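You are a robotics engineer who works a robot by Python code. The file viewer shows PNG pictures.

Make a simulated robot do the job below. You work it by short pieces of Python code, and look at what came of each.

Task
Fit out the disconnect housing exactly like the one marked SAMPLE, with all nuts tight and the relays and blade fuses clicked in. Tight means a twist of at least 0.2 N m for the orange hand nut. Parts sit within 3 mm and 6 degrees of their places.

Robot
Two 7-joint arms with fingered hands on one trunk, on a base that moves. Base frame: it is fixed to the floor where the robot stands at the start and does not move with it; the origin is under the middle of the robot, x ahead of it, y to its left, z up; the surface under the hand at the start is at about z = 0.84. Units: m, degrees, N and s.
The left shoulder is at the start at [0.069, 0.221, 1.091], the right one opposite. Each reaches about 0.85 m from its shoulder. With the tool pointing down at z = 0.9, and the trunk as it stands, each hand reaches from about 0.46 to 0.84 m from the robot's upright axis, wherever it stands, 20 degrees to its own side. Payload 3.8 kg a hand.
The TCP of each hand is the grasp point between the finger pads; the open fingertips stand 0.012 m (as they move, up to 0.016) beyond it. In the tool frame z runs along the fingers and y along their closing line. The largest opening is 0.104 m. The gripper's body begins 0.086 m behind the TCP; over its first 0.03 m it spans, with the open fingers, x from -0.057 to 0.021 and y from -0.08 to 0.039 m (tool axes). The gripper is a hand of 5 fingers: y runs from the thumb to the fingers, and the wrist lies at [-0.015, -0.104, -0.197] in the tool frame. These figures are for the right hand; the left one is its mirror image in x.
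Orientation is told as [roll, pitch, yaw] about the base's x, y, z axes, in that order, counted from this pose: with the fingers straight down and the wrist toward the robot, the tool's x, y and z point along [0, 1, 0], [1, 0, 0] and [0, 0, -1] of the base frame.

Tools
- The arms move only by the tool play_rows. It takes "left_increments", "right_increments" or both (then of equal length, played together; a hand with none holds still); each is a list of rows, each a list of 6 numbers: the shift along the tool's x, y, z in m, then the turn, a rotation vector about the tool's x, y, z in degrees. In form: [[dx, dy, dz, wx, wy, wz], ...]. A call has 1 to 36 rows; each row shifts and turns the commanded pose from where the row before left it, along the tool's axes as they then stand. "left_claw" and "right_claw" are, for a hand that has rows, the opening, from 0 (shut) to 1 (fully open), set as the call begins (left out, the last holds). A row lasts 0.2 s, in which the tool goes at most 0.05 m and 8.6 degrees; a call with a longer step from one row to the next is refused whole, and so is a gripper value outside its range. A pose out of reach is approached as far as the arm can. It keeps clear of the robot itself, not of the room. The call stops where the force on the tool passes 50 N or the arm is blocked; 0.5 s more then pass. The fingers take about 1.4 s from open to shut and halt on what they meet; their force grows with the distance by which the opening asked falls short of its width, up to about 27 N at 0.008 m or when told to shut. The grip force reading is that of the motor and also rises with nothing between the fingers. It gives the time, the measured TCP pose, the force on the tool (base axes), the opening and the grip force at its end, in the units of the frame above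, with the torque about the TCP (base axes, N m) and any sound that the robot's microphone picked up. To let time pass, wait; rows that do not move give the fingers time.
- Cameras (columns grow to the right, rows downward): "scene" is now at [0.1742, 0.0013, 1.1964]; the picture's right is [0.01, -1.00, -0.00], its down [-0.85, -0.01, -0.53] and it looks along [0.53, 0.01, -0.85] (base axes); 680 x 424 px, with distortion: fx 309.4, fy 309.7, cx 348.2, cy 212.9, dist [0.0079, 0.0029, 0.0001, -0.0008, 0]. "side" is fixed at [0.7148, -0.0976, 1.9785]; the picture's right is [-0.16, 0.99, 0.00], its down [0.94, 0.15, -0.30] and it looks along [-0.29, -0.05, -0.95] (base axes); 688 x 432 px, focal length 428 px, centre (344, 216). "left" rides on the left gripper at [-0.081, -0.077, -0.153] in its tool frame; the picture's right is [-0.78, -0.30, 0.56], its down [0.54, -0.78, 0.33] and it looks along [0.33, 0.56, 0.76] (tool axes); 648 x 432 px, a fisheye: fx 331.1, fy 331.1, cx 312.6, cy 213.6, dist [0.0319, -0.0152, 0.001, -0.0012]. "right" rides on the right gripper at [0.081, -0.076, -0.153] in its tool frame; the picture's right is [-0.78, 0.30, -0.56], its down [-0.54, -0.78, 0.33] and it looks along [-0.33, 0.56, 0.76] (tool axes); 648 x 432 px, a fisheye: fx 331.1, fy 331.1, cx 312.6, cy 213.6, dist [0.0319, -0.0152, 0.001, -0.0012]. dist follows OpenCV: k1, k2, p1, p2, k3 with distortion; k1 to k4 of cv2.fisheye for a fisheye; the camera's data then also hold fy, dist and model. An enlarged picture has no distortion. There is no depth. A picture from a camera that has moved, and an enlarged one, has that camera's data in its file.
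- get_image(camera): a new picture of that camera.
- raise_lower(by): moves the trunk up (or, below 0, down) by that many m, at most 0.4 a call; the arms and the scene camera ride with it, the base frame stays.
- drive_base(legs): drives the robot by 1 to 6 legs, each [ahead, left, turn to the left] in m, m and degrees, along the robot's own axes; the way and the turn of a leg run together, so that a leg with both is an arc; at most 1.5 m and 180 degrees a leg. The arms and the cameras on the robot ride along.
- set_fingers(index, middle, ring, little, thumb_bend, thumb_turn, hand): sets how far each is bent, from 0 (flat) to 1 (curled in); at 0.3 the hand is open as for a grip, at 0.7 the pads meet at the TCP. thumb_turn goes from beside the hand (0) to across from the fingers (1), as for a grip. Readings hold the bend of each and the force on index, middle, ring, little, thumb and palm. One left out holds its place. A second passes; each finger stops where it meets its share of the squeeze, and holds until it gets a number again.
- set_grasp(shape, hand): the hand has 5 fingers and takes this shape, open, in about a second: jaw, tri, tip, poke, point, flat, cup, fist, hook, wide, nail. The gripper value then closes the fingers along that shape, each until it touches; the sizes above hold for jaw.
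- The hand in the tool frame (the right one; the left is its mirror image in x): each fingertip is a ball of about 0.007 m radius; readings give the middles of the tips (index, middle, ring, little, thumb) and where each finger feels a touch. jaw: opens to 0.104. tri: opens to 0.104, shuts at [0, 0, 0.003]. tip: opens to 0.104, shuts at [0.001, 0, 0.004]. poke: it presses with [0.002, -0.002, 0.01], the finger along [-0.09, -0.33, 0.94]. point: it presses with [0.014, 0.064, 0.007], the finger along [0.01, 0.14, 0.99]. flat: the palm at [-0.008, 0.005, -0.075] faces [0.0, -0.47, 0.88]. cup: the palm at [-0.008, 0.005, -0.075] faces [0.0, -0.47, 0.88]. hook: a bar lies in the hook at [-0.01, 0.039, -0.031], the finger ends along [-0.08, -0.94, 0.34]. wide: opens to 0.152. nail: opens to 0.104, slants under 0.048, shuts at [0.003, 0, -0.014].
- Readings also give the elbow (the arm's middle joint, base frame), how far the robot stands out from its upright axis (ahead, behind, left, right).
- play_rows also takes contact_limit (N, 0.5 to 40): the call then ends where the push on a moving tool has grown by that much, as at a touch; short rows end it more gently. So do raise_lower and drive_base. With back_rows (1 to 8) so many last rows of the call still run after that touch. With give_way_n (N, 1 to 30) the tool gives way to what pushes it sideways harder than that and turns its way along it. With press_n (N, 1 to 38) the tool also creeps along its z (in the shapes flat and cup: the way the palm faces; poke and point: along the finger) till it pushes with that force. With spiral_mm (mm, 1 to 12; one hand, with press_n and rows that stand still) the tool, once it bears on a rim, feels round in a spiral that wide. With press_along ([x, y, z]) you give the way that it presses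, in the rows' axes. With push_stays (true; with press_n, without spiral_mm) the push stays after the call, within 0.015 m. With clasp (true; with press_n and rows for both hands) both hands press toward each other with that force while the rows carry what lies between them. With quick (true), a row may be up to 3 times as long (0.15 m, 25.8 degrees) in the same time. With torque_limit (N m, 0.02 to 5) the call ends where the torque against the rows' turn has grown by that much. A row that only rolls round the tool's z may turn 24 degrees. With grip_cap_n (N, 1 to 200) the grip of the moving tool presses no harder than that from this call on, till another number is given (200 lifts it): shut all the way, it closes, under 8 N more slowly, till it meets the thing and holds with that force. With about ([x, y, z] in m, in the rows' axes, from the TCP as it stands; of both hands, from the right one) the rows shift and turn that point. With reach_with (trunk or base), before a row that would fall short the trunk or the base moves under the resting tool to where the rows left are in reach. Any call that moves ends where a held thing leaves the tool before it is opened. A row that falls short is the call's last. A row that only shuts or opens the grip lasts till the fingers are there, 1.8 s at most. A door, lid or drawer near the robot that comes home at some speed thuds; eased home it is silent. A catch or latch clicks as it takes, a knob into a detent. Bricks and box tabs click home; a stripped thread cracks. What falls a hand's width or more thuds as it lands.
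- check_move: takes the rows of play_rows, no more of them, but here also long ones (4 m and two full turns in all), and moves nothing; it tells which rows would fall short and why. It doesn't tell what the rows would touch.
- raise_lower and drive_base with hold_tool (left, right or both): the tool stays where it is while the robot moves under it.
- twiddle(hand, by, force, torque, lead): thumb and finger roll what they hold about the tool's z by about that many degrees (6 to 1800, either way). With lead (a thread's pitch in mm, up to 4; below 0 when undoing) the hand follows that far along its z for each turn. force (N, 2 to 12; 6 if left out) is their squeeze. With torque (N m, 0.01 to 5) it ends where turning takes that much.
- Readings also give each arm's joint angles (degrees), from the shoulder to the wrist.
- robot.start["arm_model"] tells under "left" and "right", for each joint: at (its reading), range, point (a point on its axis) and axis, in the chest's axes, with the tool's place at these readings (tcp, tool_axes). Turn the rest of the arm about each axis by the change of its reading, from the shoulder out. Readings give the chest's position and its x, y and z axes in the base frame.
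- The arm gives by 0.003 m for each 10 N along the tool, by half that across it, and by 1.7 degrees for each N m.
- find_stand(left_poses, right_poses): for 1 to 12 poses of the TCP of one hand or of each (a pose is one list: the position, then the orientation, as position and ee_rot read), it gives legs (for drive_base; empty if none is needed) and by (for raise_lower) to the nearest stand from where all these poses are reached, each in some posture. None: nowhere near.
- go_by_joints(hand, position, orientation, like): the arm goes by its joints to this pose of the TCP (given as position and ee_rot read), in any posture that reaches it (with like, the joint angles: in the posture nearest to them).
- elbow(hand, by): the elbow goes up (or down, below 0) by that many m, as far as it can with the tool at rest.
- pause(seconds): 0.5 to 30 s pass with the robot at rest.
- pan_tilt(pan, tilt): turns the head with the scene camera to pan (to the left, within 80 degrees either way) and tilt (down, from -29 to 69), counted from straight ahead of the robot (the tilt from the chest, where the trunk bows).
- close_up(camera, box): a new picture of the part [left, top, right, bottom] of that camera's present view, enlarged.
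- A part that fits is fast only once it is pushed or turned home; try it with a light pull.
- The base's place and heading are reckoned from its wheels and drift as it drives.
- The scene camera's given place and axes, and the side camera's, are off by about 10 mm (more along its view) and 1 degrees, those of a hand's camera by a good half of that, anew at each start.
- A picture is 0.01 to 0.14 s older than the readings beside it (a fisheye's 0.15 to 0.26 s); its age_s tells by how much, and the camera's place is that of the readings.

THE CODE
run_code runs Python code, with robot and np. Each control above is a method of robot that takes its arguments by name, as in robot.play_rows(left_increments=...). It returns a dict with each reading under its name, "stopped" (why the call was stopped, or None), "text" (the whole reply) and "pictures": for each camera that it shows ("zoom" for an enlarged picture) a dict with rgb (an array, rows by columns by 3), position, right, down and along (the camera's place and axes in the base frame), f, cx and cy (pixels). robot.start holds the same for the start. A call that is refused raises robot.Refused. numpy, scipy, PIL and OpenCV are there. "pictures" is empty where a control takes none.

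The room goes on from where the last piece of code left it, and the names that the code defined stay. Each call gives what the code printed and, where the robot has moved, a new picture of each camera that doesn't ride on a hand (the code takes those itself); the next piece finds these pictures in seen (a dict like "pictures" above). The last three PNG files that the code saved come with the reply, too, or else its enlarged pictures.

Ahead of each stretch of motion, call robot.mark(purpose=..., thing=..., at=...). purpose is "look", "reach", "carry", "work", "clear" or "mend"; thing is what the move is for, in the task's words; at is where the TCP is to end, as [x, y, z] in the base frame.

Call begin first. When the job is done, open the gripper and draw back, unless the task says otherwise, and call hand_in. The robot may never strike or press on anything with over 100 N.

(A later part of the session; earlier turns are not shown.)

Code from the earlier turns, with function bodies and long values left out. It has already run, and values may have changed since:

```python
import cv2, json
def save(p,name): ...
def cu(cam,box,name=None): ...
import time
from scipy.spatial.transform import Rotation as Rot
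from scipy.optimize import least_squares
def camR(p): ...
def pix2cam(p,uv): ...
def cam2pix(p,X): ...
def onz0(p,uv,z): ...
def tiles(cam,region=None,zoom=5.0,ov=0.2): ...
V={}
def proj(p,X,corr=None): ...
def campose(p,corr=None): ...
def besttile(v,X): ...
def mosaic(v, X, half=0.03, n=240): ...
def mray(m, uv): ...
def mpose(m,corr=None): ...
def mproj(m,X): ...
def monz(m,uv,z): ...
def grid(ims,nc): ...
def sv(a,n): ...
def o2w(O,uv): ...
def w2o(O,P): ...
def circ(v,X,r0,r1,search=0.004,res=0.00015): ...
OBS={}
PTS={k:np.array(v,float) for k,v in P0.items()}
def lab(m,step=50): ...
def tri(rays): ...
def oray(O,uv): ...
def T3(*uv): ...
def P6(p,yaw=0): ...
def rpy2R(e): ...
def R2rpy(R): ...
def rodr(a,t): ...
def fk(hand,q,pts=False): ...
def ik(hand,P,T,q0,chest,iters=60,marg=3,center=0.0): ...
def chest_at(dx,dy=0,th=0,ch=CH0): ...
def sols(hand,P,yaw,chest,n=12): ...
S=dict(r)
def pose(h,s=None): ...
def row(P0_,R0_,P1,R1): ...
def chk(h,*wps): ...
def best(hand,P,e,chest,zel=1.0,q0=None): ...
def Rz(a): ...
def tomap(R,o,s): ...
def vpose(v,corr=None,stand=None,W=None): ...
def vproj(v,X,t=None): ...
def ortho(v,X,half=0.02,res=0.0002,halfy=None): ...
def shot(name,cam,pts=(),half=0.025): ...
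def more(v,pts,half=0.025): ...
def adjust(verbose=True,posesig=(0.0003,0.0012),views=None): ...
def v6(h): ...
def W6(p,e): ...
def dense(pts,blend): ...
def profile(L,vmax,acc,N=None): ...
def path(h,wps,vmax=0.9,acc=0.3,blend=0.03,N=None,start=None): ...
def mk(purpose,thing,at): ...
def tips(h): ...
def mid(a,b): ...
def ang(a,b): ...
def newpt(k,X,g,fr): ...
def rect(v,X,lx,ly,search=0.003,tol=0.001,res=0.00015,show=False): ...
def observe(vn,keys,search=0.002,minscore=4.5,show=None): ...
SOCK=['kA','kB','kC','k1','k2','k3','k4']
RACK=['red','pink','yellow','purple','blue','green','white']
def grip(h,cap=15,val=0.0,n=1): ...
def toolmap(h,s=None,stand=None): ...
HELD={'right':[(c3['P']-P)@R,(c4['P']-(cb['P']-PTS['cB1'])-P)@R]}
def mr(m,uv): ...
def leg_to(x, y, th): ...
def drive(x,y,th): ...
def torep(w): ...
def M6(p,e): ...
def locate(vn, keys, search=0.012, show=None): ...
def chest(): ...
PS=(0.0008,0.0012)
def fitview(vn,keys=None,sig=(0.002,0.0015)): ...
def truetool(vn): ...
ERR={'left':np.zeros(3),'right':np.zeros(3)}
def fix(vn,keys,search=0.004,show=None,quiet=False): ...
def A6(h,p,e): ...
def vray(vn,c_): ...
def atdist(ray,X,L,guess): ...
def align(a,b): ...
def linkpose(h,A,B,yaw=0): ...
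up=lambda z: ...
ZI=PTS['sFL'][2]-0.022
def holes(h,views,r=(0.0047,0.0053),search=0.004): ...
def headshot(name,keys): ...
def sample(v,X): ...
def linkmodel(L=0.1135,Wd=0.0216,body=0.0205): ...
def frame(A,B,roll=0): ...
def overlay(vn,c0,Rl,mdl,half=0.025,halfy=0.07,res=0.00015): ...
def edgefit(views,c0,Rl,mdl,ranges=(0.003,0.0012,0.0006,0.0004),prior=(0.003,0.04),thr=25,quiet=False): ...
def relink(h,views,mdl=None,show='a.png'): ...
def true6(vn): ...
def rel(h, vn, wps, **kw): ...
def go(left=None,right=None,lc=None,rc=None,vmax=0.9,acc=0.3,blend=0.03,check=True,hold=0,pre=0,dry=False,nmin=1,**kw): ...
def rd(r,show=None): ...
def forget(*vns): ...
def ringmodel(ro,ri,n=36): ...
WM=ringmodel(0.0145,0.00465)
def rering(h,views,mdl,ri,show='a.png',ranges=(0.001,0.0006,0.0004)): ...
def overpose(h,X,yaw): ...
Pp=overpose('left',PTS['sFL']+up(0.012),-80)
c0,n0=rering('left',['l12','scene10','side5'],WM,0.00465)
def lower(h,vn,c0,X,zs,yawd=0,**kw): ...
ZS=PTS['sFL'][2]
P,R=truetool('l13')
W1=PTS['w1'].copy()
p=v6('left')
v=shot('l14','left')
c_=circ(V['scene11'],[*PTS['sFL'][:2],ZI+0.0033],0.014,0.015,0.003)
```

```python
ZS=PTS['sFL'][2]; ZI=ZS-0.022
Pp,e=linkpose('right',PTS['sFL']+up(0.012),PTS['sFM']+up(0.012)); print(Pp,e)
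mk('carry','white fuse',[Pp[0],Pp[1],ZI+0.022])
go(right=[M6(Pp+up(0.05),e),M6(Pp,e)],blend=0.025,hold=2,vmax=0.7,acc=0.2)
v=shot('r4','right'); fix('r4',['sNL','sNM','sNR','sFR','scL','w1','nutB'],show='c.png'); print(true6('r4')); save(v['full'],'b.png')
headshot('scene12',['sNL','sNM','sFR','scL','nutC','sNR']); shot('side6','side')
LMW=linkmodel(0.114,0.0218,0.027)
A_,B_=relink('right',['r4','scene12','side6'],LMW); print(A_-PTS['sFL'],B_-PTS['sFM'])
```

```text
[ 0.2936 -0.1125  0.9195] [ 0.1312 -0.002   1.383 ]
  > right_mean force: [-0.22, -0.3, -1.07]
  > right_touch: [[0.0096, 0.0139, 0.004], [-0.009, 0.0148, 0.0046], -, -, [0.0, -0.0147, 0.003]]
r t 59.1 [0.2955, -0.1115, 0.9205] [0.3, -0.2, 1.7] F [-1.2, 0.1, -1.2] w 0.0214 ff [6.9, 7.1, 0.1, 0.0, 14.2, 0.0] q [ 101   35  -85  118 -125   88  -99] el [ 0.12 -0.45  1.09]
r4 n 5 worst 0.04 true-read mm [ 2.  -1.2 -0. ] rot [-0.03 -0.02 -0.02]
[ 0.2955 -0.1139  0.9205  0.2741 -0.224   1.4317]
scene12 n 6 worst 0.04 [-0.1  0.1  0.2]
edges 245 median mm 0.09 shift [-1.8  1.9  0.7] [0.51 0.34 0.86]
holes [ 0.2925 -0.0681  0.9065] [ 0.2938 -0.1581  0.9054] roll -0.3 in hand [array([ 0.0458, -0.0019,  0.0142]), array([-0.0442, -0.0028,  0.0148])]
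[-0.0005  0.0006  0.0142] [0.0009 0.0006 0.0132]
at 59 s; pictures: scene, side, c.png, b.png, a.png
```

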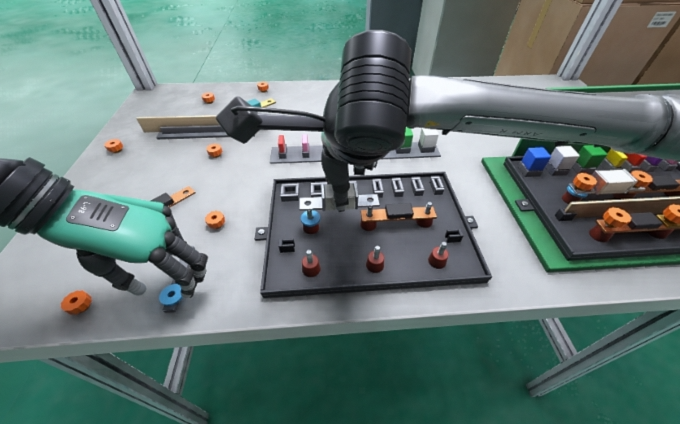

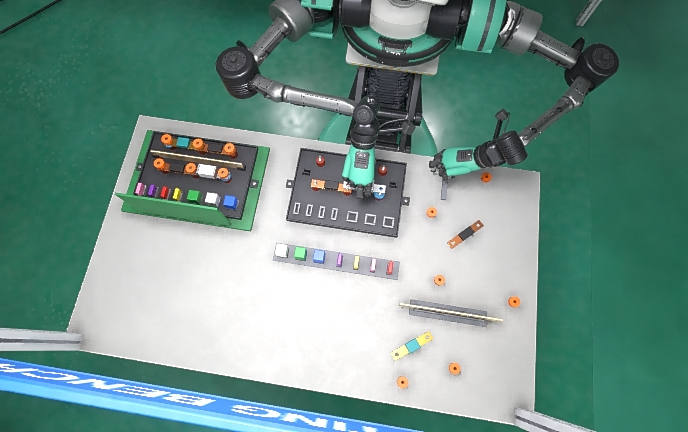

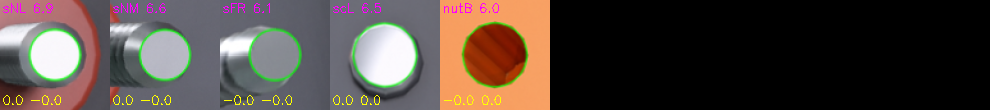

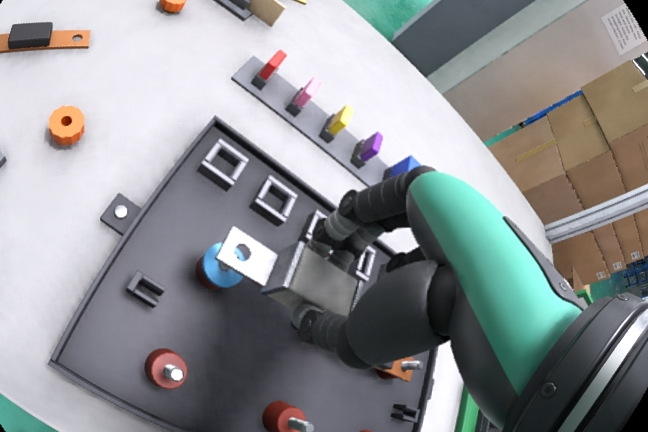

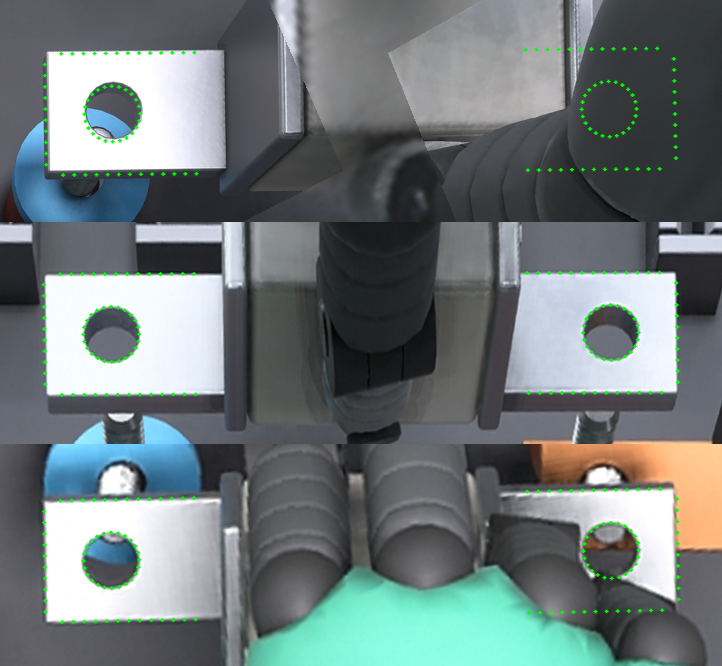

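```python
def edgefit(views,c0,Rl,mdl,ranges=(0.003,0.0012,0.0006,0.0004),prior=(0.003,0.04),thr=25,quiet=False):
    pts,nr=mdl; x=np.zeros(6)
    # rims of holes: normals point from the hole's centre, so both sides may be used; outer edges only where their side face is hidden
    ishole=np.minimum(np.minimum(np.linalg.norm(pts-[0.045,0,0],axis=1),np.linalg.norm(pts+[0.045,0,0],axis=1)),np.linalg.norm(pts,axis=1))<0.0052
    def T(x): return c0+x[:3],Rot.from_rotvec(x[3:]).as_matrix()@Rl
    for rg in ranges:
        c,Rm=T(x); X=c+pts@Rm.T; N=nr@Rm.T; ts=np.arange(-rg-0.0003,rg+0.00031,0.0001); M=[]
        for vn in views:
            v=V[vn]; I,ok=sample(v,(X[:,None]+ts[None,:,None]*N[:,None]).reshape(-1,3)); I=I.reshape(len(X),-1,3); ok=ok.reshape(len(X),-1).all(1)
            g=np.linalg.norm(I[:,4:]-I[:,:-4],axis=2); k=g.argmax(1); gm=g.max(1); ok&=(gm>thr)&(k>0)&(k<g.shape[1]-1)
            R_,o_=vpose(v); ok&=ishole|(((X-o_)*N).sum(1)>0)
            for i in np.where(ok)[0]:
                Q=X[i]+ts[2+k[i]]*N[i]; tg=np.cross(Rm[:,2] if abs(N[i]@Rm[:,2])<0.5 else Rm[:,1],N[i]); n=np.cross(Q-o_,tg); n/=np.linalg.norm(n); M.append((i,n,n@Q,0.0004 if v['cam']=='side' else 0.0002))
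        ii=np.array([m[0] for m in M]); nn=np.array([m[1] for m in M]); dd=np.array([m[2] for m in M]); sg=np.array([m[3] for m in M])
        def f(x):
            c,Rm=T(x); return np.r_[(((c+pts[ii]@Rm.T)*nn).sum(1)-dd)/sg,x[:3]/prior[0],x[3:]/prior[1]]
        s=least_squares(f,x,loss='cauchy',x_scale=0.001); x=s.x
    if not quiet: print('edges',len(M),'median mm %.2f'%(np.median(np.abs(s.fun[:-6]*sg))*1000),'shift',(x[:3]*1000).round(1),np.degrees(x[3:]).round(2))
    return T(x)
o,ims=holes('right',['r4','scene12','side6'],search=0.002)
print(tri([vray(vn,o[(vn,0)]) for vn in ['r4','scene12','side6']]),tri([vray(vn,o[(vn,0)]) for vn in ['r4','scene12']]))
A_,B_=relink('right',['r4','scene12','side6'],LMW); print(A_-PTS['sFL'],B_-PTS['sFM'])
```

```text
r4 0 off mm [ 0.6 -0.2] r 5.14
scene12 0 off mm [-0.1 -0.1] r 5.01
scene12 1 off mm [-0. -0.] r 5.01
side6 0 off mm [-0.   0.2] r 5.05
side6 1 off mm [0.1 0.2] r 5.04
(array([ 0.2926, -0.0681,  0.9067]), [np.float64(0.34), np.float64(0.29), np.float64(0.2)]) (array([ 0.2932, -0.0683,  0.9058]), [np.float64(0.18), np.float64(0.18)])
edges 189 median mm 0.10 shift [ 0.2 -0.1 -0.2] [0.04 0.51 0.02]
holes [ 0.2926 -0.0682  0.9063] [ 0.294  -0.1582  0.9052] roll -0.5 in hand [array([ 0.0457, -0.0017,  0.0144]), array([-0.0443, -0.0026,  0.0151])]
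[-0.0003  0.0006  0.014 ] [0.0011 0.0005 0.0129]
at 59 s; pictures: a.png
```

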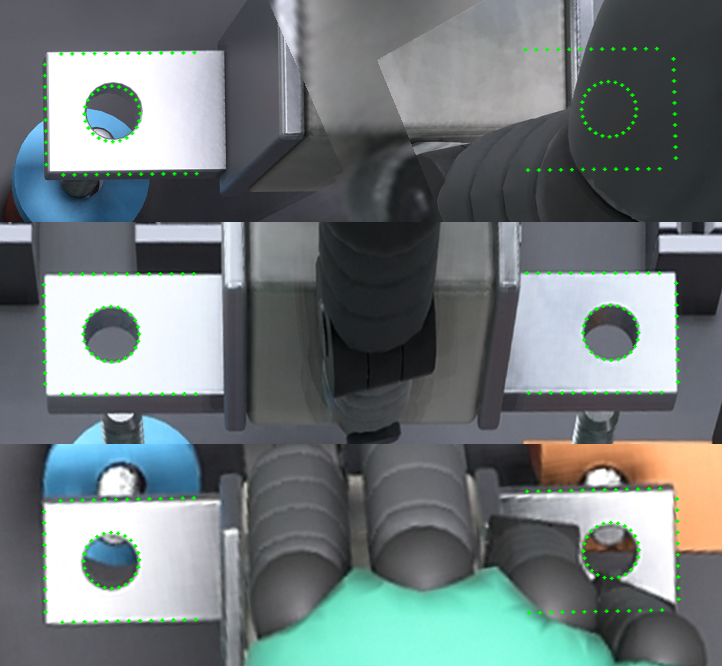

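```python
Pp,e=linkpose('right',PTS['sFL']+up(0.006),PTS['sFM']+up(0.006)); Pq=Pp+up(ZI+0.0066-0.002-(ZS+0.006)); print(Pp,e,Pq)
r=rel('right','r4',[W6(Pp,e),W6(Pq,e)],vmax=0.12,acc=0.06,blend=0.002,contact_limit=4)
v=shot('r5','right'); fix('r5',['sNL','sNM','sFR','scL','nutB']); print(true6('r5')); save(v['full'],'b.png')
forget('scene12'); headshot('scene13',['sNL','sNM','sFR','scL','nutC','sNR']); shot('side7','side')
A_,B_=relink('right',['r5','scene13','side7'],LMW); print(A_-PTS['sFL'],B_-PTS['sFM'])
```

```text
[ 0.2951 -0.1143  0.913 ] [-0.4371  0.0022  0.5155] [ 0.2951 -0.1143  0.8896]
STOPPED: stopped in row 7 (right hand): the force on the tool changed by as much as was asked; the commanded pose now lies on the row's line, as far along as the tool got
  > right_touch: [[0.0086, 0.0135, 0.0034], [-0.0094, 0.0132, 0.0039], -, -, [0.0001, -0.0145, 0.0024]]
r t 61.3 [0.2951, -0.1119, 0.8917] [-0.5, -0.1, 0.9] F [0.6, 0.7, 0.6] w 0.0219 ff [7.1, 7.3, 0.0, 0.0, 14.3, 0.0] q [  99   34  -87  118 -129   88  -97] el [ 0.12 -0.45  1.08]
r5 n 4 worst 0.08 true-read mm [-1.  -0.9 -0.5] rot [-0.07 -0.02 -0.14]
[ 0.292  -0.114   0.8912 -0.5735 -0.1239  0.5079]
scene13 n 6 worst 0.04 [-0.1  0.1  0.1]
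edges 149 median mm 0.14 shift [ 2.3 -1.4  0.7] [ 0.91 -0.4  -0.14]
holes [ 0.2924 -0.0698  0.8778] [ 0.292  -0.1598  0.8766] roll 0.4 in hand [array([0.0443, 0.0007, 0.013 ]), array([-0.0457, -0.0004,  0.0151])]
[-0.0006 -0.0011 -0.0145] [-0.0009 -0.0011 -0.0157]
at 61 s; pictures: scene, side, b.png, a.png
```

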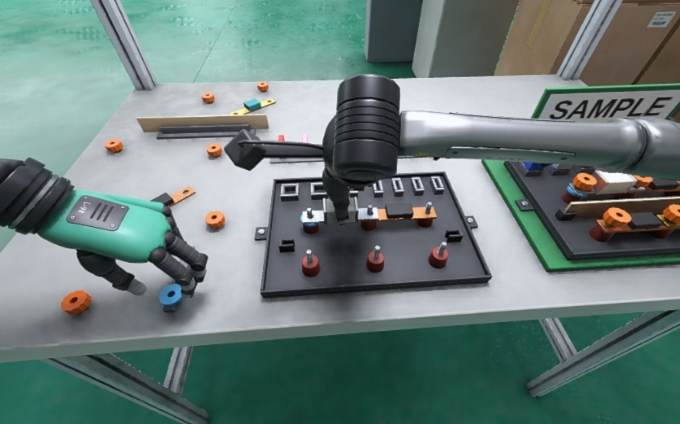

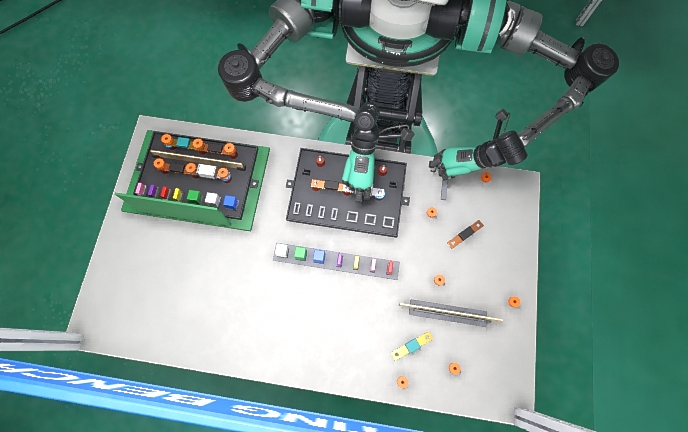

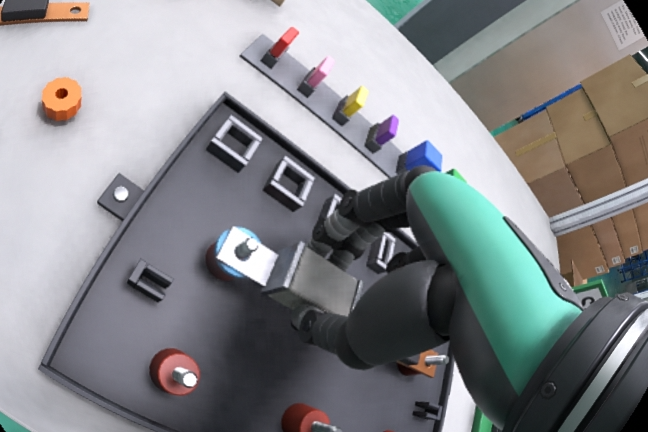

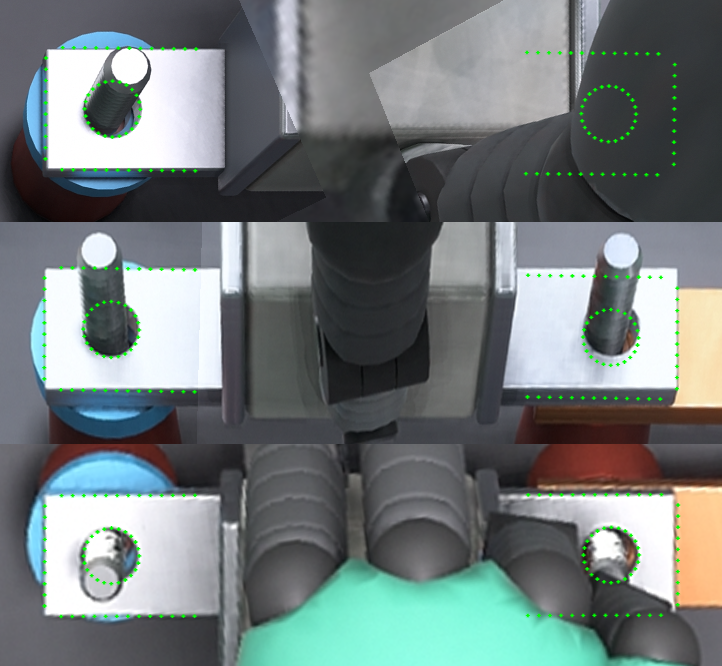

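```python
forget('r5','r4')
off=PTS['kA']-np.array([0.3669,-.0384,0.862]); print(off)
for k,y in zip(RACK,[-.0184,-.0634,-.1084,-.1534,-.2079,-.2579,-.3079]):
    rel_=k in RACK[4:]; newpt(k,np.array([0.4913,y,0.8845 if rel_ else 0.877])+off,'rel' if rel_ else 'fus',('r',0.028,0.028) if rel_ else ('r',0.03,0.01))
more(V['scene13'],RACK,0.03)
ims=[]
for vn in ['scene0','right0','side0']:
    ims.append(ortho(V[vn],PTS['purple']+[0,-0.03,0.004],0.028,0.00015,0.06)['rgb'])
sv(grid(ims,1),'a.png')
m1=mosaic(V['scene1'],[0.367,-0.53,0.88],0.075,(900,500)); sv(m1['rgb'],'b.png')
m2=mosaic(V['scene1'],PTS['purple']+[0,-0.03,-0.015],0.075,(900,500)); sv(m2['rgb'],'c.png')
```

```text
[0.0014 0.0044 0.0013]
at 61 s; pictures: a.png, b.png, c.png
```

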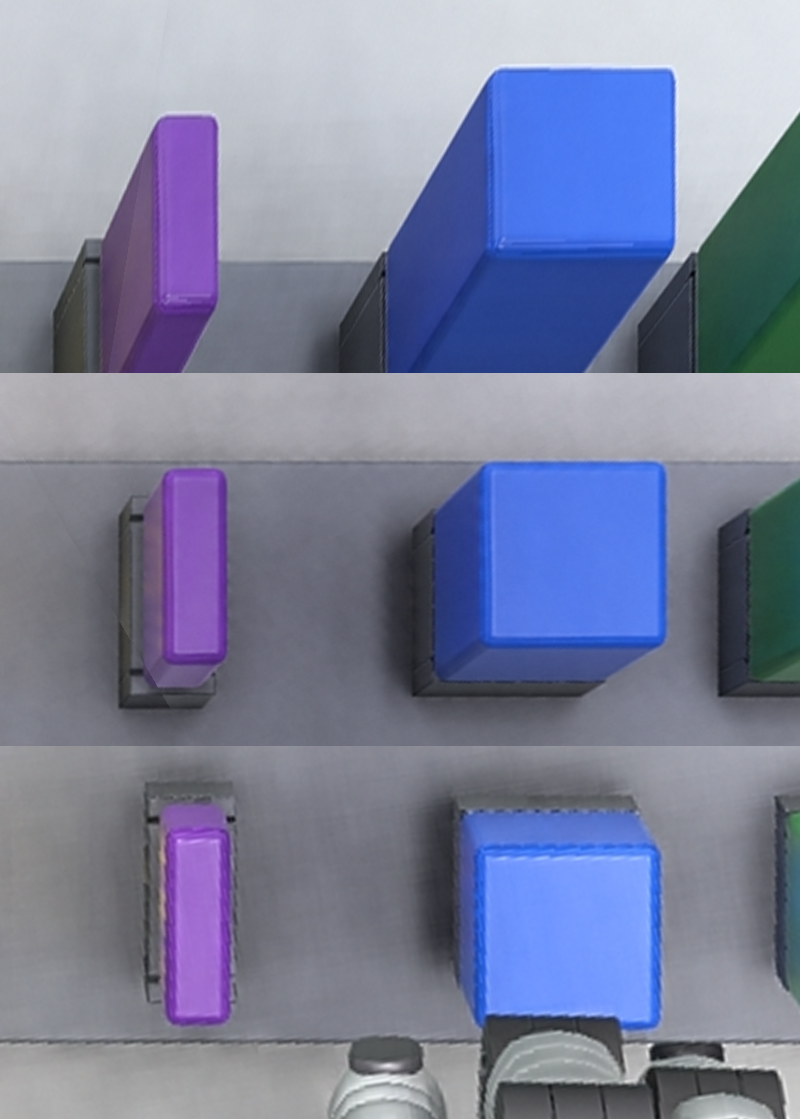

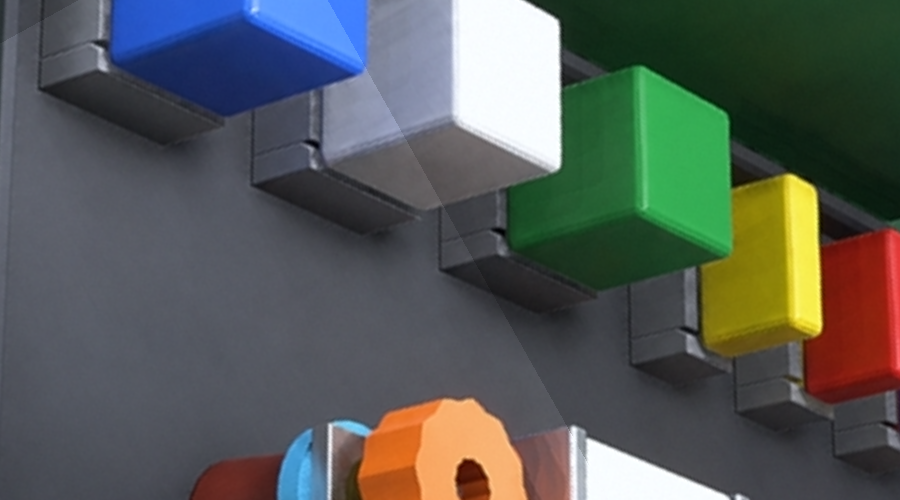

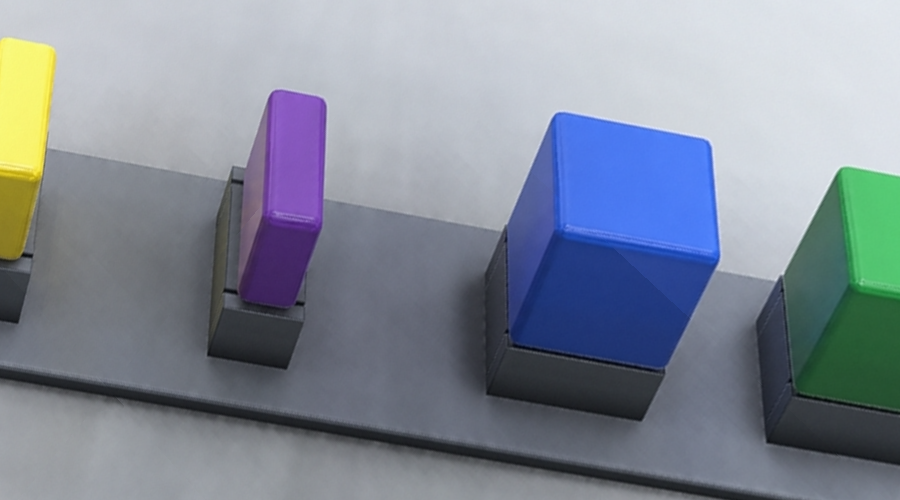

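```python
def boxedges(dims,r):
    h=np.array(dims)/2-r; E=[]
    for ax in range(3):
        o1,o2=[a for a in range(3) if a!=ax]
        for s1 in(-1,1):
            for s2 in(-1,1):
                n=max(3,int(2*h[ax]/0.0018))
                for t in np.linspace(-0.9,0.9,n):
                    u=np.zeros(3); u[ax]=t; u[o1]=s1; u[o2]=s2; E.append((u,ax,o1,o2))
    return E
def boxfit(views,c0,Rb,dims,r=0.0016,ranges=(0.003,0.0012,0.0006,0.0004),prior=(0.003,0.05),dsig=1e-6,thr=18,col=None,quiet=False):
    E=boxedges(dims,r); U=np.array([e[0] for e in E]); AX=np.array([e[1] for e in E]); O1=np.array([e[2] for e in E]); O2=np.array([e[3] for e in E]); x=np.zeros(9); ar=np.arange(len(E))
    def T(x): return c0+x[:3],Rot.from_rotvec(x[3:6]).as_matrix()@Rb,np.array(dims)+x[6:]
    for rg in ranges:
        c,Rm,dm=T(x); X=c+(U*(dm/2-r))@Rm.T; ts=np.arange(-rg-0.0005,rg+0.00051,0.0001); M=[]
        for vn in views:
            v=V[vn]; R_,o_=vpose(v); d=X-o_; n1=Rm.T[O1]*U[ar,O1][:,None]; n2=Rm.T[O2]*U[ar,O2][:,None]
            sil=((d*n1).sum(1)*(d*n2).sum(1))<0; tg=Rm.T[AX]; N=np.cross(tg,d); N/=np.linalg.norm(N,axis=1,keepdims=True); N*=np.sign((N*(n1+n2)).sum(1))[:,None]
            Q=X+r*N; I,ok=sample(v,(Q[:,None]+ts[None,:,None]*N[:,None]).reshape(-1,3)); I=I.reshape(len(X),-1,3); ok=ok.reshape(len(X),-1).all(1)&sil
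            if col is None: F=I
            else:
                ch=I-I.mean(2,keepdims=True); cc=np.array(col,float)-np.mean(col); cc/=np.linalg.norm(cc); F=(ch@cc/(I.mean(2)+25)*150)[...,None]
            g=np.linalg.norm(F[:,4:]-F[:,:-4],axis=2) if col is None else (F[:,:-4]-F[:,4:])[...,0]
            k=g.argmax(1); ok&=(g.max(1)>thr)&(k>0)&(k<g.shape[1]-1)
            for i in np.where(ok)[0]: M.append((i,N[i],N[i]@(X[i]+ts[2+k[i]]*N[i]),0.0004 if v['cam']=='side' else 0.0002))
        ii=np.array([m[0] for m in M]); nn=np.array([m[1] for m in M]); dd=np.array([m[2] for m in M]); sg=np.array([m[3] for m in M])
        def f(x):
            c,Rm,dm=T(x); return np.r_[(((c+(U[ii]*(dm/2-r))@Rm.T)*nn).sum(1)-dd)/sg,x[:3]/prior[0],x[3:6]/prior[1],x[6:]/dsig]
        s=least_squares(f,x,loss=lambda z:np.vstack([np.where(np.arange(len(z))<len(ii),np.log1p(z),z),np.where(np.arange(len(z))<len(ii),1/(1+z),1),np.where(np.arange(len(z))<len(ii),-1/(1+z)**2,0)]),x_scale=0.001); x=s.x
    c,Rm,dm=T(x)
    if not quiet: print('edges',len(M),'med %.2f'%(np.median(np.abs(s.fun[:-9]*sg))*1000),'c',c,'rot',np.degrees(Rot.from_matrix(Rm).as_rotvec()).round(1),'dims',(dm*1000).round(1))
    return c,Rm,dm
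def boxshow(vn,c,Rm,dims,r=0.0016,n=330):
    v=V[vn]; R_,o_=vpose(v); d=c-o_; z=d/np.linalg.norm(d); y=np.array([0,0,-1.])if abs(z[2])<0.97 else np.array([-1.,0,0]); y=y-z*(y@z); y/=np.linalg.norm(y); x=np.cross(y,z); h=0.034
    uu,vv=np.meshgrid(np.linspace(-h,h,n),np.linspace(-h,h,n)); I,ok=sample(v,(c+uu[...,None]*x+vv[...,None]*y).reshape(-1,3)); im=I.reshape(n,n,3).astype(np.uint8).copy()
    for u,ax,o1,o2 in boxedges(dims,r):
        X=c+Rm@(u*(np.array(dims)/2-r)); dd=X-o_; n1=Rm[:,o1]*u[o1]; n2=Rm[:,o2]*u[o2]
        if (dd@n1)*(dd@n2)<0:
            N=np.cross(Rm[:,ax],dd); N/=np.linalg.norm(N); N*=np.sign(N@(n1+n2)); Q=X+r*N-o_; Q=Q*(d@z)/(Q@z)-d
            cv2.circle(im,(int((Q@x/h+1)/2*(n-1)*16),int((Q@y/h+1)/2*(n-1)*16)),18,(0,255,255),-1,cv2.LINE_AA,4)
    return im
COL=dict(red=(230,40,40),pink=(240,140,220),yellow=(240,220,30),purple=(130,50,180),blue=(40,90,240),green=(30,170,60),white=None)
VW=['scene0','right0','side0','scene1']; BOX={}
for k in RACK:
    dims=(0.027,0.027,0.029) if k in RACK[4:] else (0.029,0.0095,0.021)
    BOX[k]=boxfit(VW,PTS[k]-up(dims[2]/2-0.001),np.eye(3),dims,dsig=0.003,prior=(0.003,0.01),col=COL[k])
sv(grid([boxshow(vn,*BOX[k]) for k in('purple','blue','white') for vn in VW],4),'a.png')
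```

```text
edges 144 med 0.10 c [ 0.4928 -0.0141  0.8686] rot [-0.7  0.2 -0.2] dims [29.2  9.4 21.9]
edges 34 med 0.04 c [ 0.4926 -0.0588  0.8683] rot [-0.1 -0.  -0.3] dims [28.9  9.8 22.8]
edges 183 med 0.13 c [ 0.4939 -0.1042  0.8669] rot [-1.1 -0.1  0.2] dims [28.1  9.7 23.8]
edges 134 med 0.09 c [ 0.4929 -0.149   0.8684] rot [-0.1  0.3 -0. ] dims [29.3  9.2 21.5]
edges 284 med 0.08 c [ 0.4926 -0.2037  0.872 ] rot [0.4 0.5 0. ] dims [27.5 27.4 30.4]
edges 202 med 0.01 c [ 0.4927 -0.2538  0.8724] rot [-0.   0.1  0.1] dims [27.2 27.3 29.5]
edges 306 med 0.10 c [ 0.4927 -0.3037  0.8723] rot [ 0.2  0.1 -0.1] dims [27.6 27.6 29.9]
at 61 s; pictures: a.png
```

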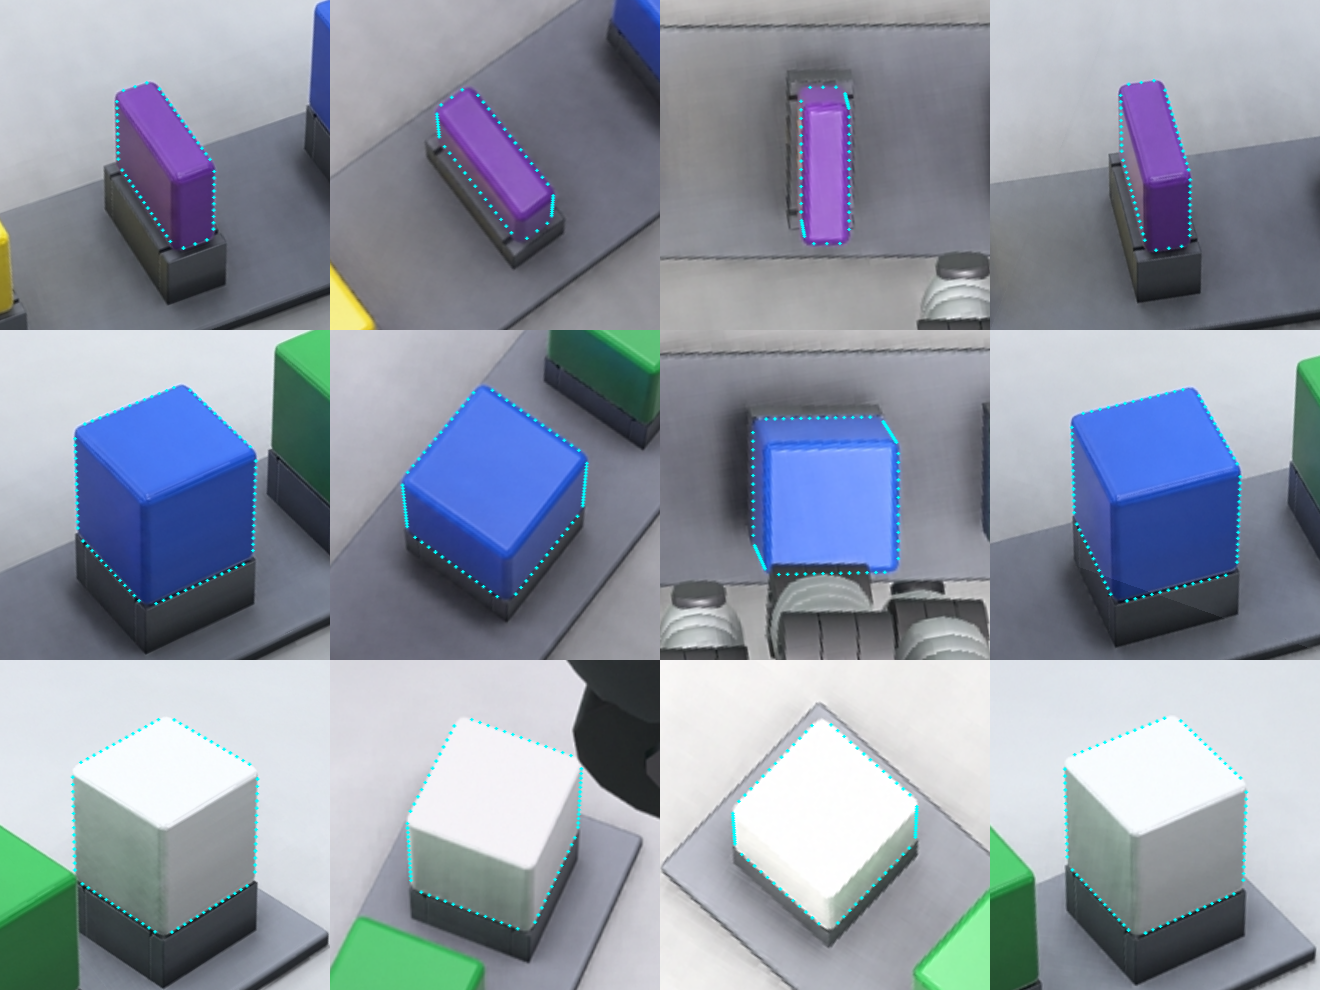

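```python
RD=(0.0274,0.0274,0.0297); FD=(0.0292,0.0094,0.0216)
RC={k:np.array([0.4927,y,0.8723 if k in RACK[4:] else 0.8684]) for k,y in zip(RACK,[-.0139,-.0589,-.1039,-.1489,-.2037,-.2537,-.3037])}
def dims_of(k): return RD if k in RACK[4:] else FD
p=v6('right'); g=RC['blue']+up(0.006)
mk('clear','white fuse',p[:3]+up(0.045))
go(right=[W6(p[:3]+up(0.045),p[3:])],rc=0.42,pre=2,acc=0.2)
mk('reach','blue relay',g)
go(right=[M6(g+up(0.055),0),M6(g+up(0.026),0)],blend=0.025,hold=2,acc=0.25)
def fix2(vn,circles,rects=(),show=None):
    v=V[vn]; h=v['cam']; more(v,list(circles)+list(rects),0.024); v['W']=np.zeros(6); forget(vn)
    observe(vn,circles,0.004,5.0); n=sum(k[0]==vn for k in OBS)
    if n: fitview(vn)
    observe(vn,rects,0.0012 if n>1 else 0.002,9.0); fitview(vn)
    ims=observe(vn,circles,0.001,5.0)+observe(vn,rects,0.0008,9.0); worst=fitview(vn)
    if show and ims: sv(grid(ims,9),show)
    P,R=truetool(vn); P0_,R0_=toolmap(h,v['S'],v['stand']); ERR[h]=P-P0_
    print(vn,'n',[k[1] for k in OBS if k[0]==vn],'worst %.2f'%worst,'true-read mm',(ERR[h]*1000).round(1),'rot',np.degrees(Rot.from_matrix(R@R0_.T).as_rotvec()).round(2),'true',true6(vn))
v=shot('r6','right'); fix2('r6',['sFL','nutC','scL','t2'],SOCK,show='a.png'); save(v['full'],'b.png')
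more(v,[RC['blue']],0.035); b=boxfit(['r6'],RC['blue'],np.eye(3),RD,prior=(np.array([0.003,0.003,0.0003]),0.005),col=COL['blue']); sv(boxshow('r6',*b),'c.png')
```

```text
r t 63.9 [0.2954, -0.1134, 0.9382] [-0.5, -0.1, 0.9] F [0.2, -0.9, -0.1] w 0.0428 ff [0.0, 0.0, 0.0, 0.1, 0.1, 0.0] q [ 102   34  -83  117 -123   91 -100] el [ 0.12 -0.45  1.1 ]
  > right_mean force: [0.19, 0.16, -0.09]
r t 66.4 [0.4936, -0.2023, 0.8999] [-0.1, 0.3, 0.0] F [1.0, -0.4, 0.7] w 0.0428 ff [0.0, 0.0, 0.0, 0.0, 0.1, 0.1] q [  99   29  -84   73 -121   68 -131] el [ 0.14 -0.42  1.08]
r6 n ['kB', 'kC'] worst 0.05 true-read mm [ 0.9 -0.5  2.6] rot [-0. -0.  0.] true [ 0.492  -0.2049  0.9025 -0.1015  0.2989 -0.2501]
edges 80 med 0.11 c [ 0.4934 -0.204   0.8736] rot [ 0.4  0.6 -0.1] dims [27.4 27.4 29.7]
at 66 s; pictures: scene, side, a.png, b.png, c.png
```

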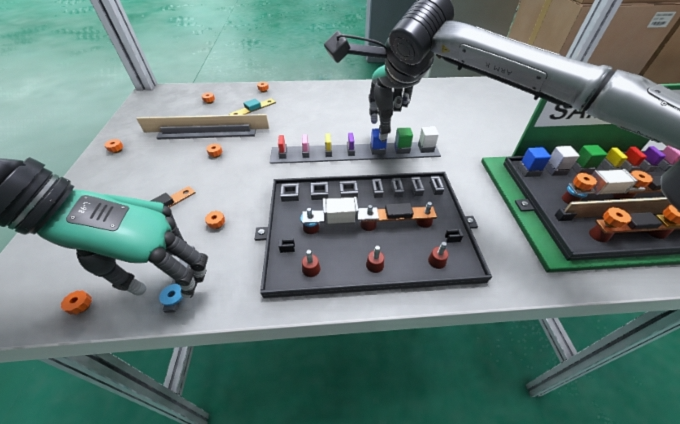

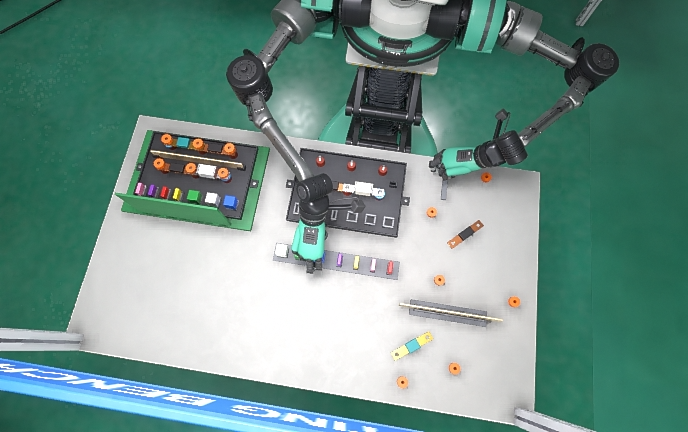

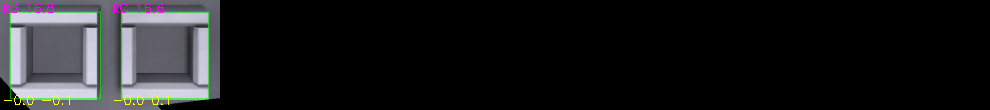

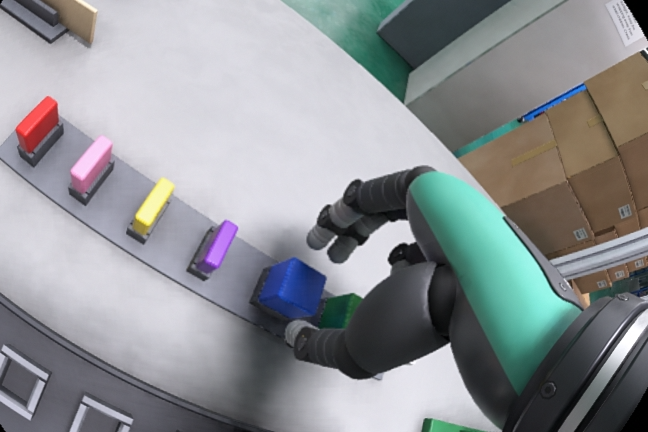

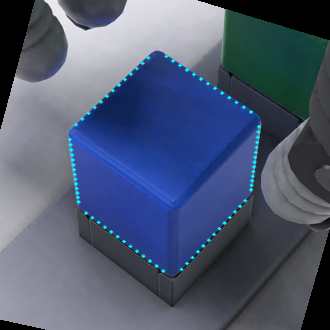

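```python
import re
def ctips(h,rows):
    t=robot.check_move(**{h+'_increments':rows})['text']; l=[x for x in t.split('\n') if 'fingertips at the last pose' in x and x.startswith(h)][0]
    return np.array(json.loads(l.split(': ',1)[1]))
def cmdpose(h):
    a=ctips(h,[[0.]*6]); P=(a+sum(ctips(h,[[0,0,0]+w]) for w in([180,0,0],[0,180,0],[0,0,180]))).mean(0)/4
    ax=[(ctips(h,[list(map(float,0.8*e))+[0,0,0]])-a).mean(0)/0.8 for e in np.eye(3)[:2]]
    R=np.stack([ax[0],ax[1],np.cross(*ax)],1); U,_,Vt=np.linalg.svd(R)
    return np.r_[P,R2rpy(U@Vt)]
t0=time.time()
for h in('right','left'): print(h,cmdpose(h),v6(h))
print(time.time()-t0,M6(g+up(0.026),0),S['chest position'])
```

```text
right [ 0.4945 -0.202   0.902  -0.1002  0.2149  0.1287] [ 0.4936 -0.2023  0.8999 -0.1     0.3     0.    ]
left [  0.194    0.113    0.874    0.0716  -0.     -89.9212] [  0.1942   0.1131   0.8736   0.2      0.     -89.9   ]
6.0339415073394775 [ 0.4952 -0.2016  0.9043  0.      0.      0.2505] [-0.1724, -0.089, 1.1023]
at 66 s; pictures: scene, side
```

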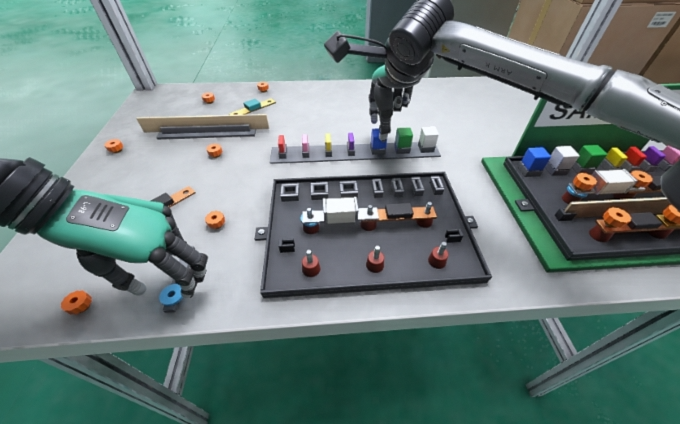

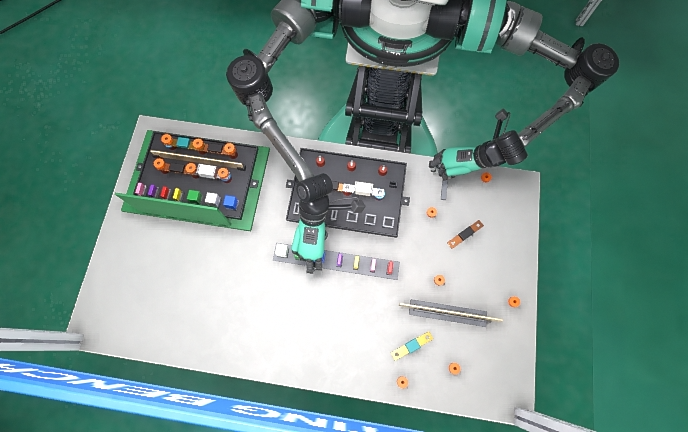

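```python
print('left true-cmd',torep(true6('l14'))-np.array([0.194,0.113,0.874,0.07,0,-89.92]))
CMD={}
def cmd(h):
    key=(S['t'],h)
    if key not in CMD: CMD[key]=cmdpose(h)
    return CMD[key]
def go(left=None,right=None,lc=None,rc=None,vmax=0.9,acc=0.3,blend=0.03,check=True,hold=0,pre=0,dry=False,nmin=1,**kw):
    W={h:w for h,w in(('left',left),('right',right)) if w is not None}; c0={h:cmd(h) for h in W}
    N=max(nmin,max(len(path(h,w,vmax,acc,blend,start=c0[h])) for h,w in W.items()))
    a={h+'_increments':[[0.]*6]*pre+path(h,w,vmax,acc,blend,N,start=c0[h])+[[0.]*6]*hold for h,w in W.items()}
    if check or dry:
        t=robot.check_move(**a)['text']
        if dry: print(N,'rows',t); return
        if 'short' in t: raise RuntimeError(t)
    if lc is not None: a['left_claw']=float(lc)
    if rc is not None: a['right_claw']=float(rc)
    r=rd(robot.play_rows(**a,**kw),list(W))
    if not r.get('stopped') and not any(k in kw for k in('press_n','give_way_n')):
        for h,w in W.items(): CMD[(S['t'],h)]=np.array(w[-1],float)
    return r
LOG=[]
def terr(vn):
    h=V[vn]['cam']; d=torep(true6(vn))-cmd(h); LOG.append((vn,d)); print('  true-cmd mm',(d[:3]*1000).round(1),'deg',d[3:].round(2)); return d
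def rel(h,vn,wps,gain=1.0,**kw):
    d=terr(vn)*gain
    return go(**{h:[torep(w)-d for w in wps]},**kw)
rel('right','r6',[W6(g,0)],gain=0.0,vmax=0.2,acc=0.1,hold=1)
grip('right',20)
v=shot('r7','right'); fix2('r7',['sFL','nutC','scL','t2'],SOCK); terr('r7')
more(v,[RC['blue']],0.035); b=boxfit(['r7'],RC['blue'],np.eye(3),RD,prior=(np.array([0.003,0.003,0.0003]),0.005),col=COL['blue']); sv(boxshow('r7',*b),'c.png')
```

```text
left true-cmd [ 0.0006  0.0005  0.0002  0.1636 -0.0102 -0.0335]
  true-cmd mm [-0.  -0.8  0.5] deg [-0.    0.08 -0.13]
r t 67.4 [0.4951, -0.2014, 0.878] [-0.2, 0.3, 0.0] F [-0.4, 0.0, 0.2] w 0.0428 ff [0.0, 0.0, 0.0, 0.1, 0.0, 0.0] q [  97   28  -85   73 -122   66 -130] el [ 0.14 -0.42  1.07]
  > right_mean force: [-0.1, -0.03, -0.01]
  > right_touch: [[0.0089, 0.0143, 0.004], [-0.0097, 0.0145, 0.0035], -, -, [0.0001, -0.0141, 0.0027]]
r t 68.9 [0.495, -0.2012, 0.878] [-0.1, 0.3, -0.1] F [-0.2, 0.4, -1.2] w 0.0231 ff [9.7, 9.7, 0.0, 0.0, 19.2, 0.1] q [  97   28  -85   73 -122   66 -130] el [ 0.14 -0.42  1.07]
[[0.0089, 0.0184, 0.004], [-0.0087, 0.0183, 0.004], [0.0002, -0.0192, 0.003]] 20.0
r7 n ['kB', 'kC'] worst 0.07 true-read mm [1.7 1.  2.8] rot [ 0.   -0.   -0.01] true [ 0.4942 -0.2023  0.8808 -0.0975  0.2967 -0.3624]
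  true-cmd mm [1.7 0.8 2.8] deg [-0.1   0.3  -0.33]
edges 55 med 0.16 c [ 0.4946 -0.2046  0.8729] rot [0.2 0.3 0. ] dims [27.4 27.4 29.7]
at 69 s; pictures: scene, side, c.png
```

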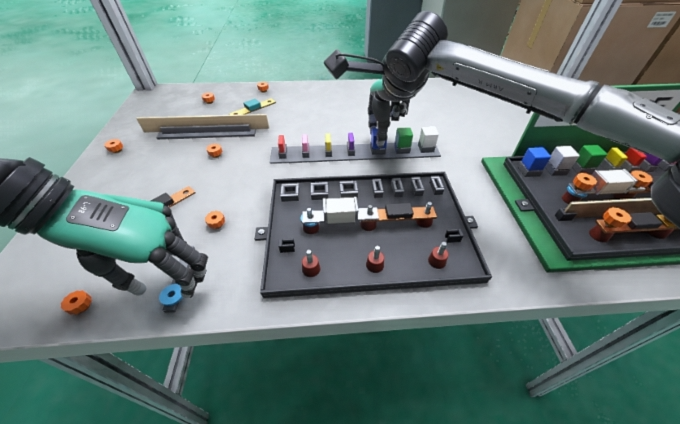

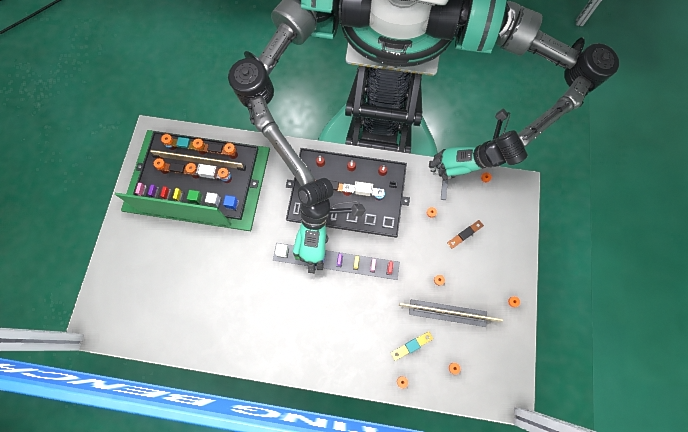

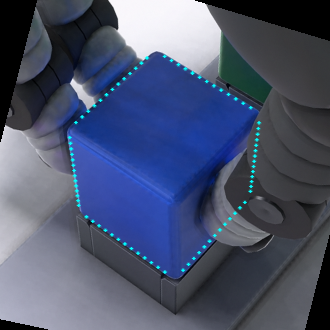

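```python
forget('r6','r7')
ZK=PTS['kA'][2]; HELD['right']=[np.array([-0.0008,0.0,0.006]),np.eye(3)]
K=PTS['kA'].copy(); Ph=overpose('right',K+up(0.01485+0.019),0)
mk('carry','blue relay',Ph-up(0.019))
p=cmd('right')
go(right=[W6(p[:3]+up(0.05),p[3:]),M6(Ph+up(0.025),0),M6(Ph,0)],blend=0.022,hold=2,vmax=0.6,acc=0.15)
v=shot('r8','right'); fix2('r8',['sFL','sNL','nutB','nutC','scL','cA2'],['kB'],show='a.png'); terr('r8'); save(v['full'],'b.png')
headshot('scene14',['sNL','sNM','sFR','scL','nutB','sNR']); shot('side8','side')
def rebox(h,views,k,show='c.png',c=None):
    P,R=truetool(views[0]); c0=P+R@HELD[h][0] if c is None else c; Rb=R@HELD[h][1] if len(HELD[h])>1 and np.shape(HELD[h][1])==(3,3) and not np.allclose(HELD[h][1],np.eye(3)) else np.eye(3)
    for vn in views: more(V[vn],[c0],0.036)
    c,Rm,dm=boxfit(views,c0,Rb,dims_of(k),col=COL[k],prior=(0.003,0.04)); HELD[h]=[(c-P)@R,R.T@Rm]; print('in hand',HELD[h][0])
    if show: sv(grid([boxshow(vn,c,Rm,dm) for vn in views],3),show)
    return c,Rm
c,Rm=rebox('right',['r8','scene14','side8'],'blue'); print(c-K)
```

```text
> right_mean force: [-0.07, 0.28, -0.18]
  > right_touch: [[0.0092, 0.0144, 0.004], [-0.0088, 0.0142, 0.004], -, -, [-0.0002, -0.0143, 0.003]]
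r t 72.3 [0.3691, -0.0296, 0.9014] [-0.1, 0.2, 0.0] F [-0.1, 0.7, 0.0] w 0.0219 ff [9.6, 9.7, 0.0, 0.0, 19.0, 0.0] q [ 101   15  -88   91 -127   83 -103] el [ 0.16 -0.35  1.09]
r8 n ['sFL', 'nutB', 'nutC', 'scL', 'cA2'] worst 0.07 true-read mm [ 0.9 -0.8  0.2] rot [-0.04 -0.04 -0.  ] true [ 0.3683 -0.0319  0.9016 -0.1365  0.1636 -0.254 ]
  true-cmd mm [-0.   1.3 -1.6] deg [-0.14  0.16 -0.25]
scene14 n 6 worst 0.06 [-0.2  0.   0.1]
edges 112 med 0.11 c [ 0.3671 -0.0332  0.8961] rot [-0.8  1.  -0.4] dims [27.4 27.4 29.7]
in hand [-0.0014 -0.0012  0.0055]
[-0.0012  0.0007  0.0328]
at 72 s; pictures: scene, side, a.png, b.png, c.png
```

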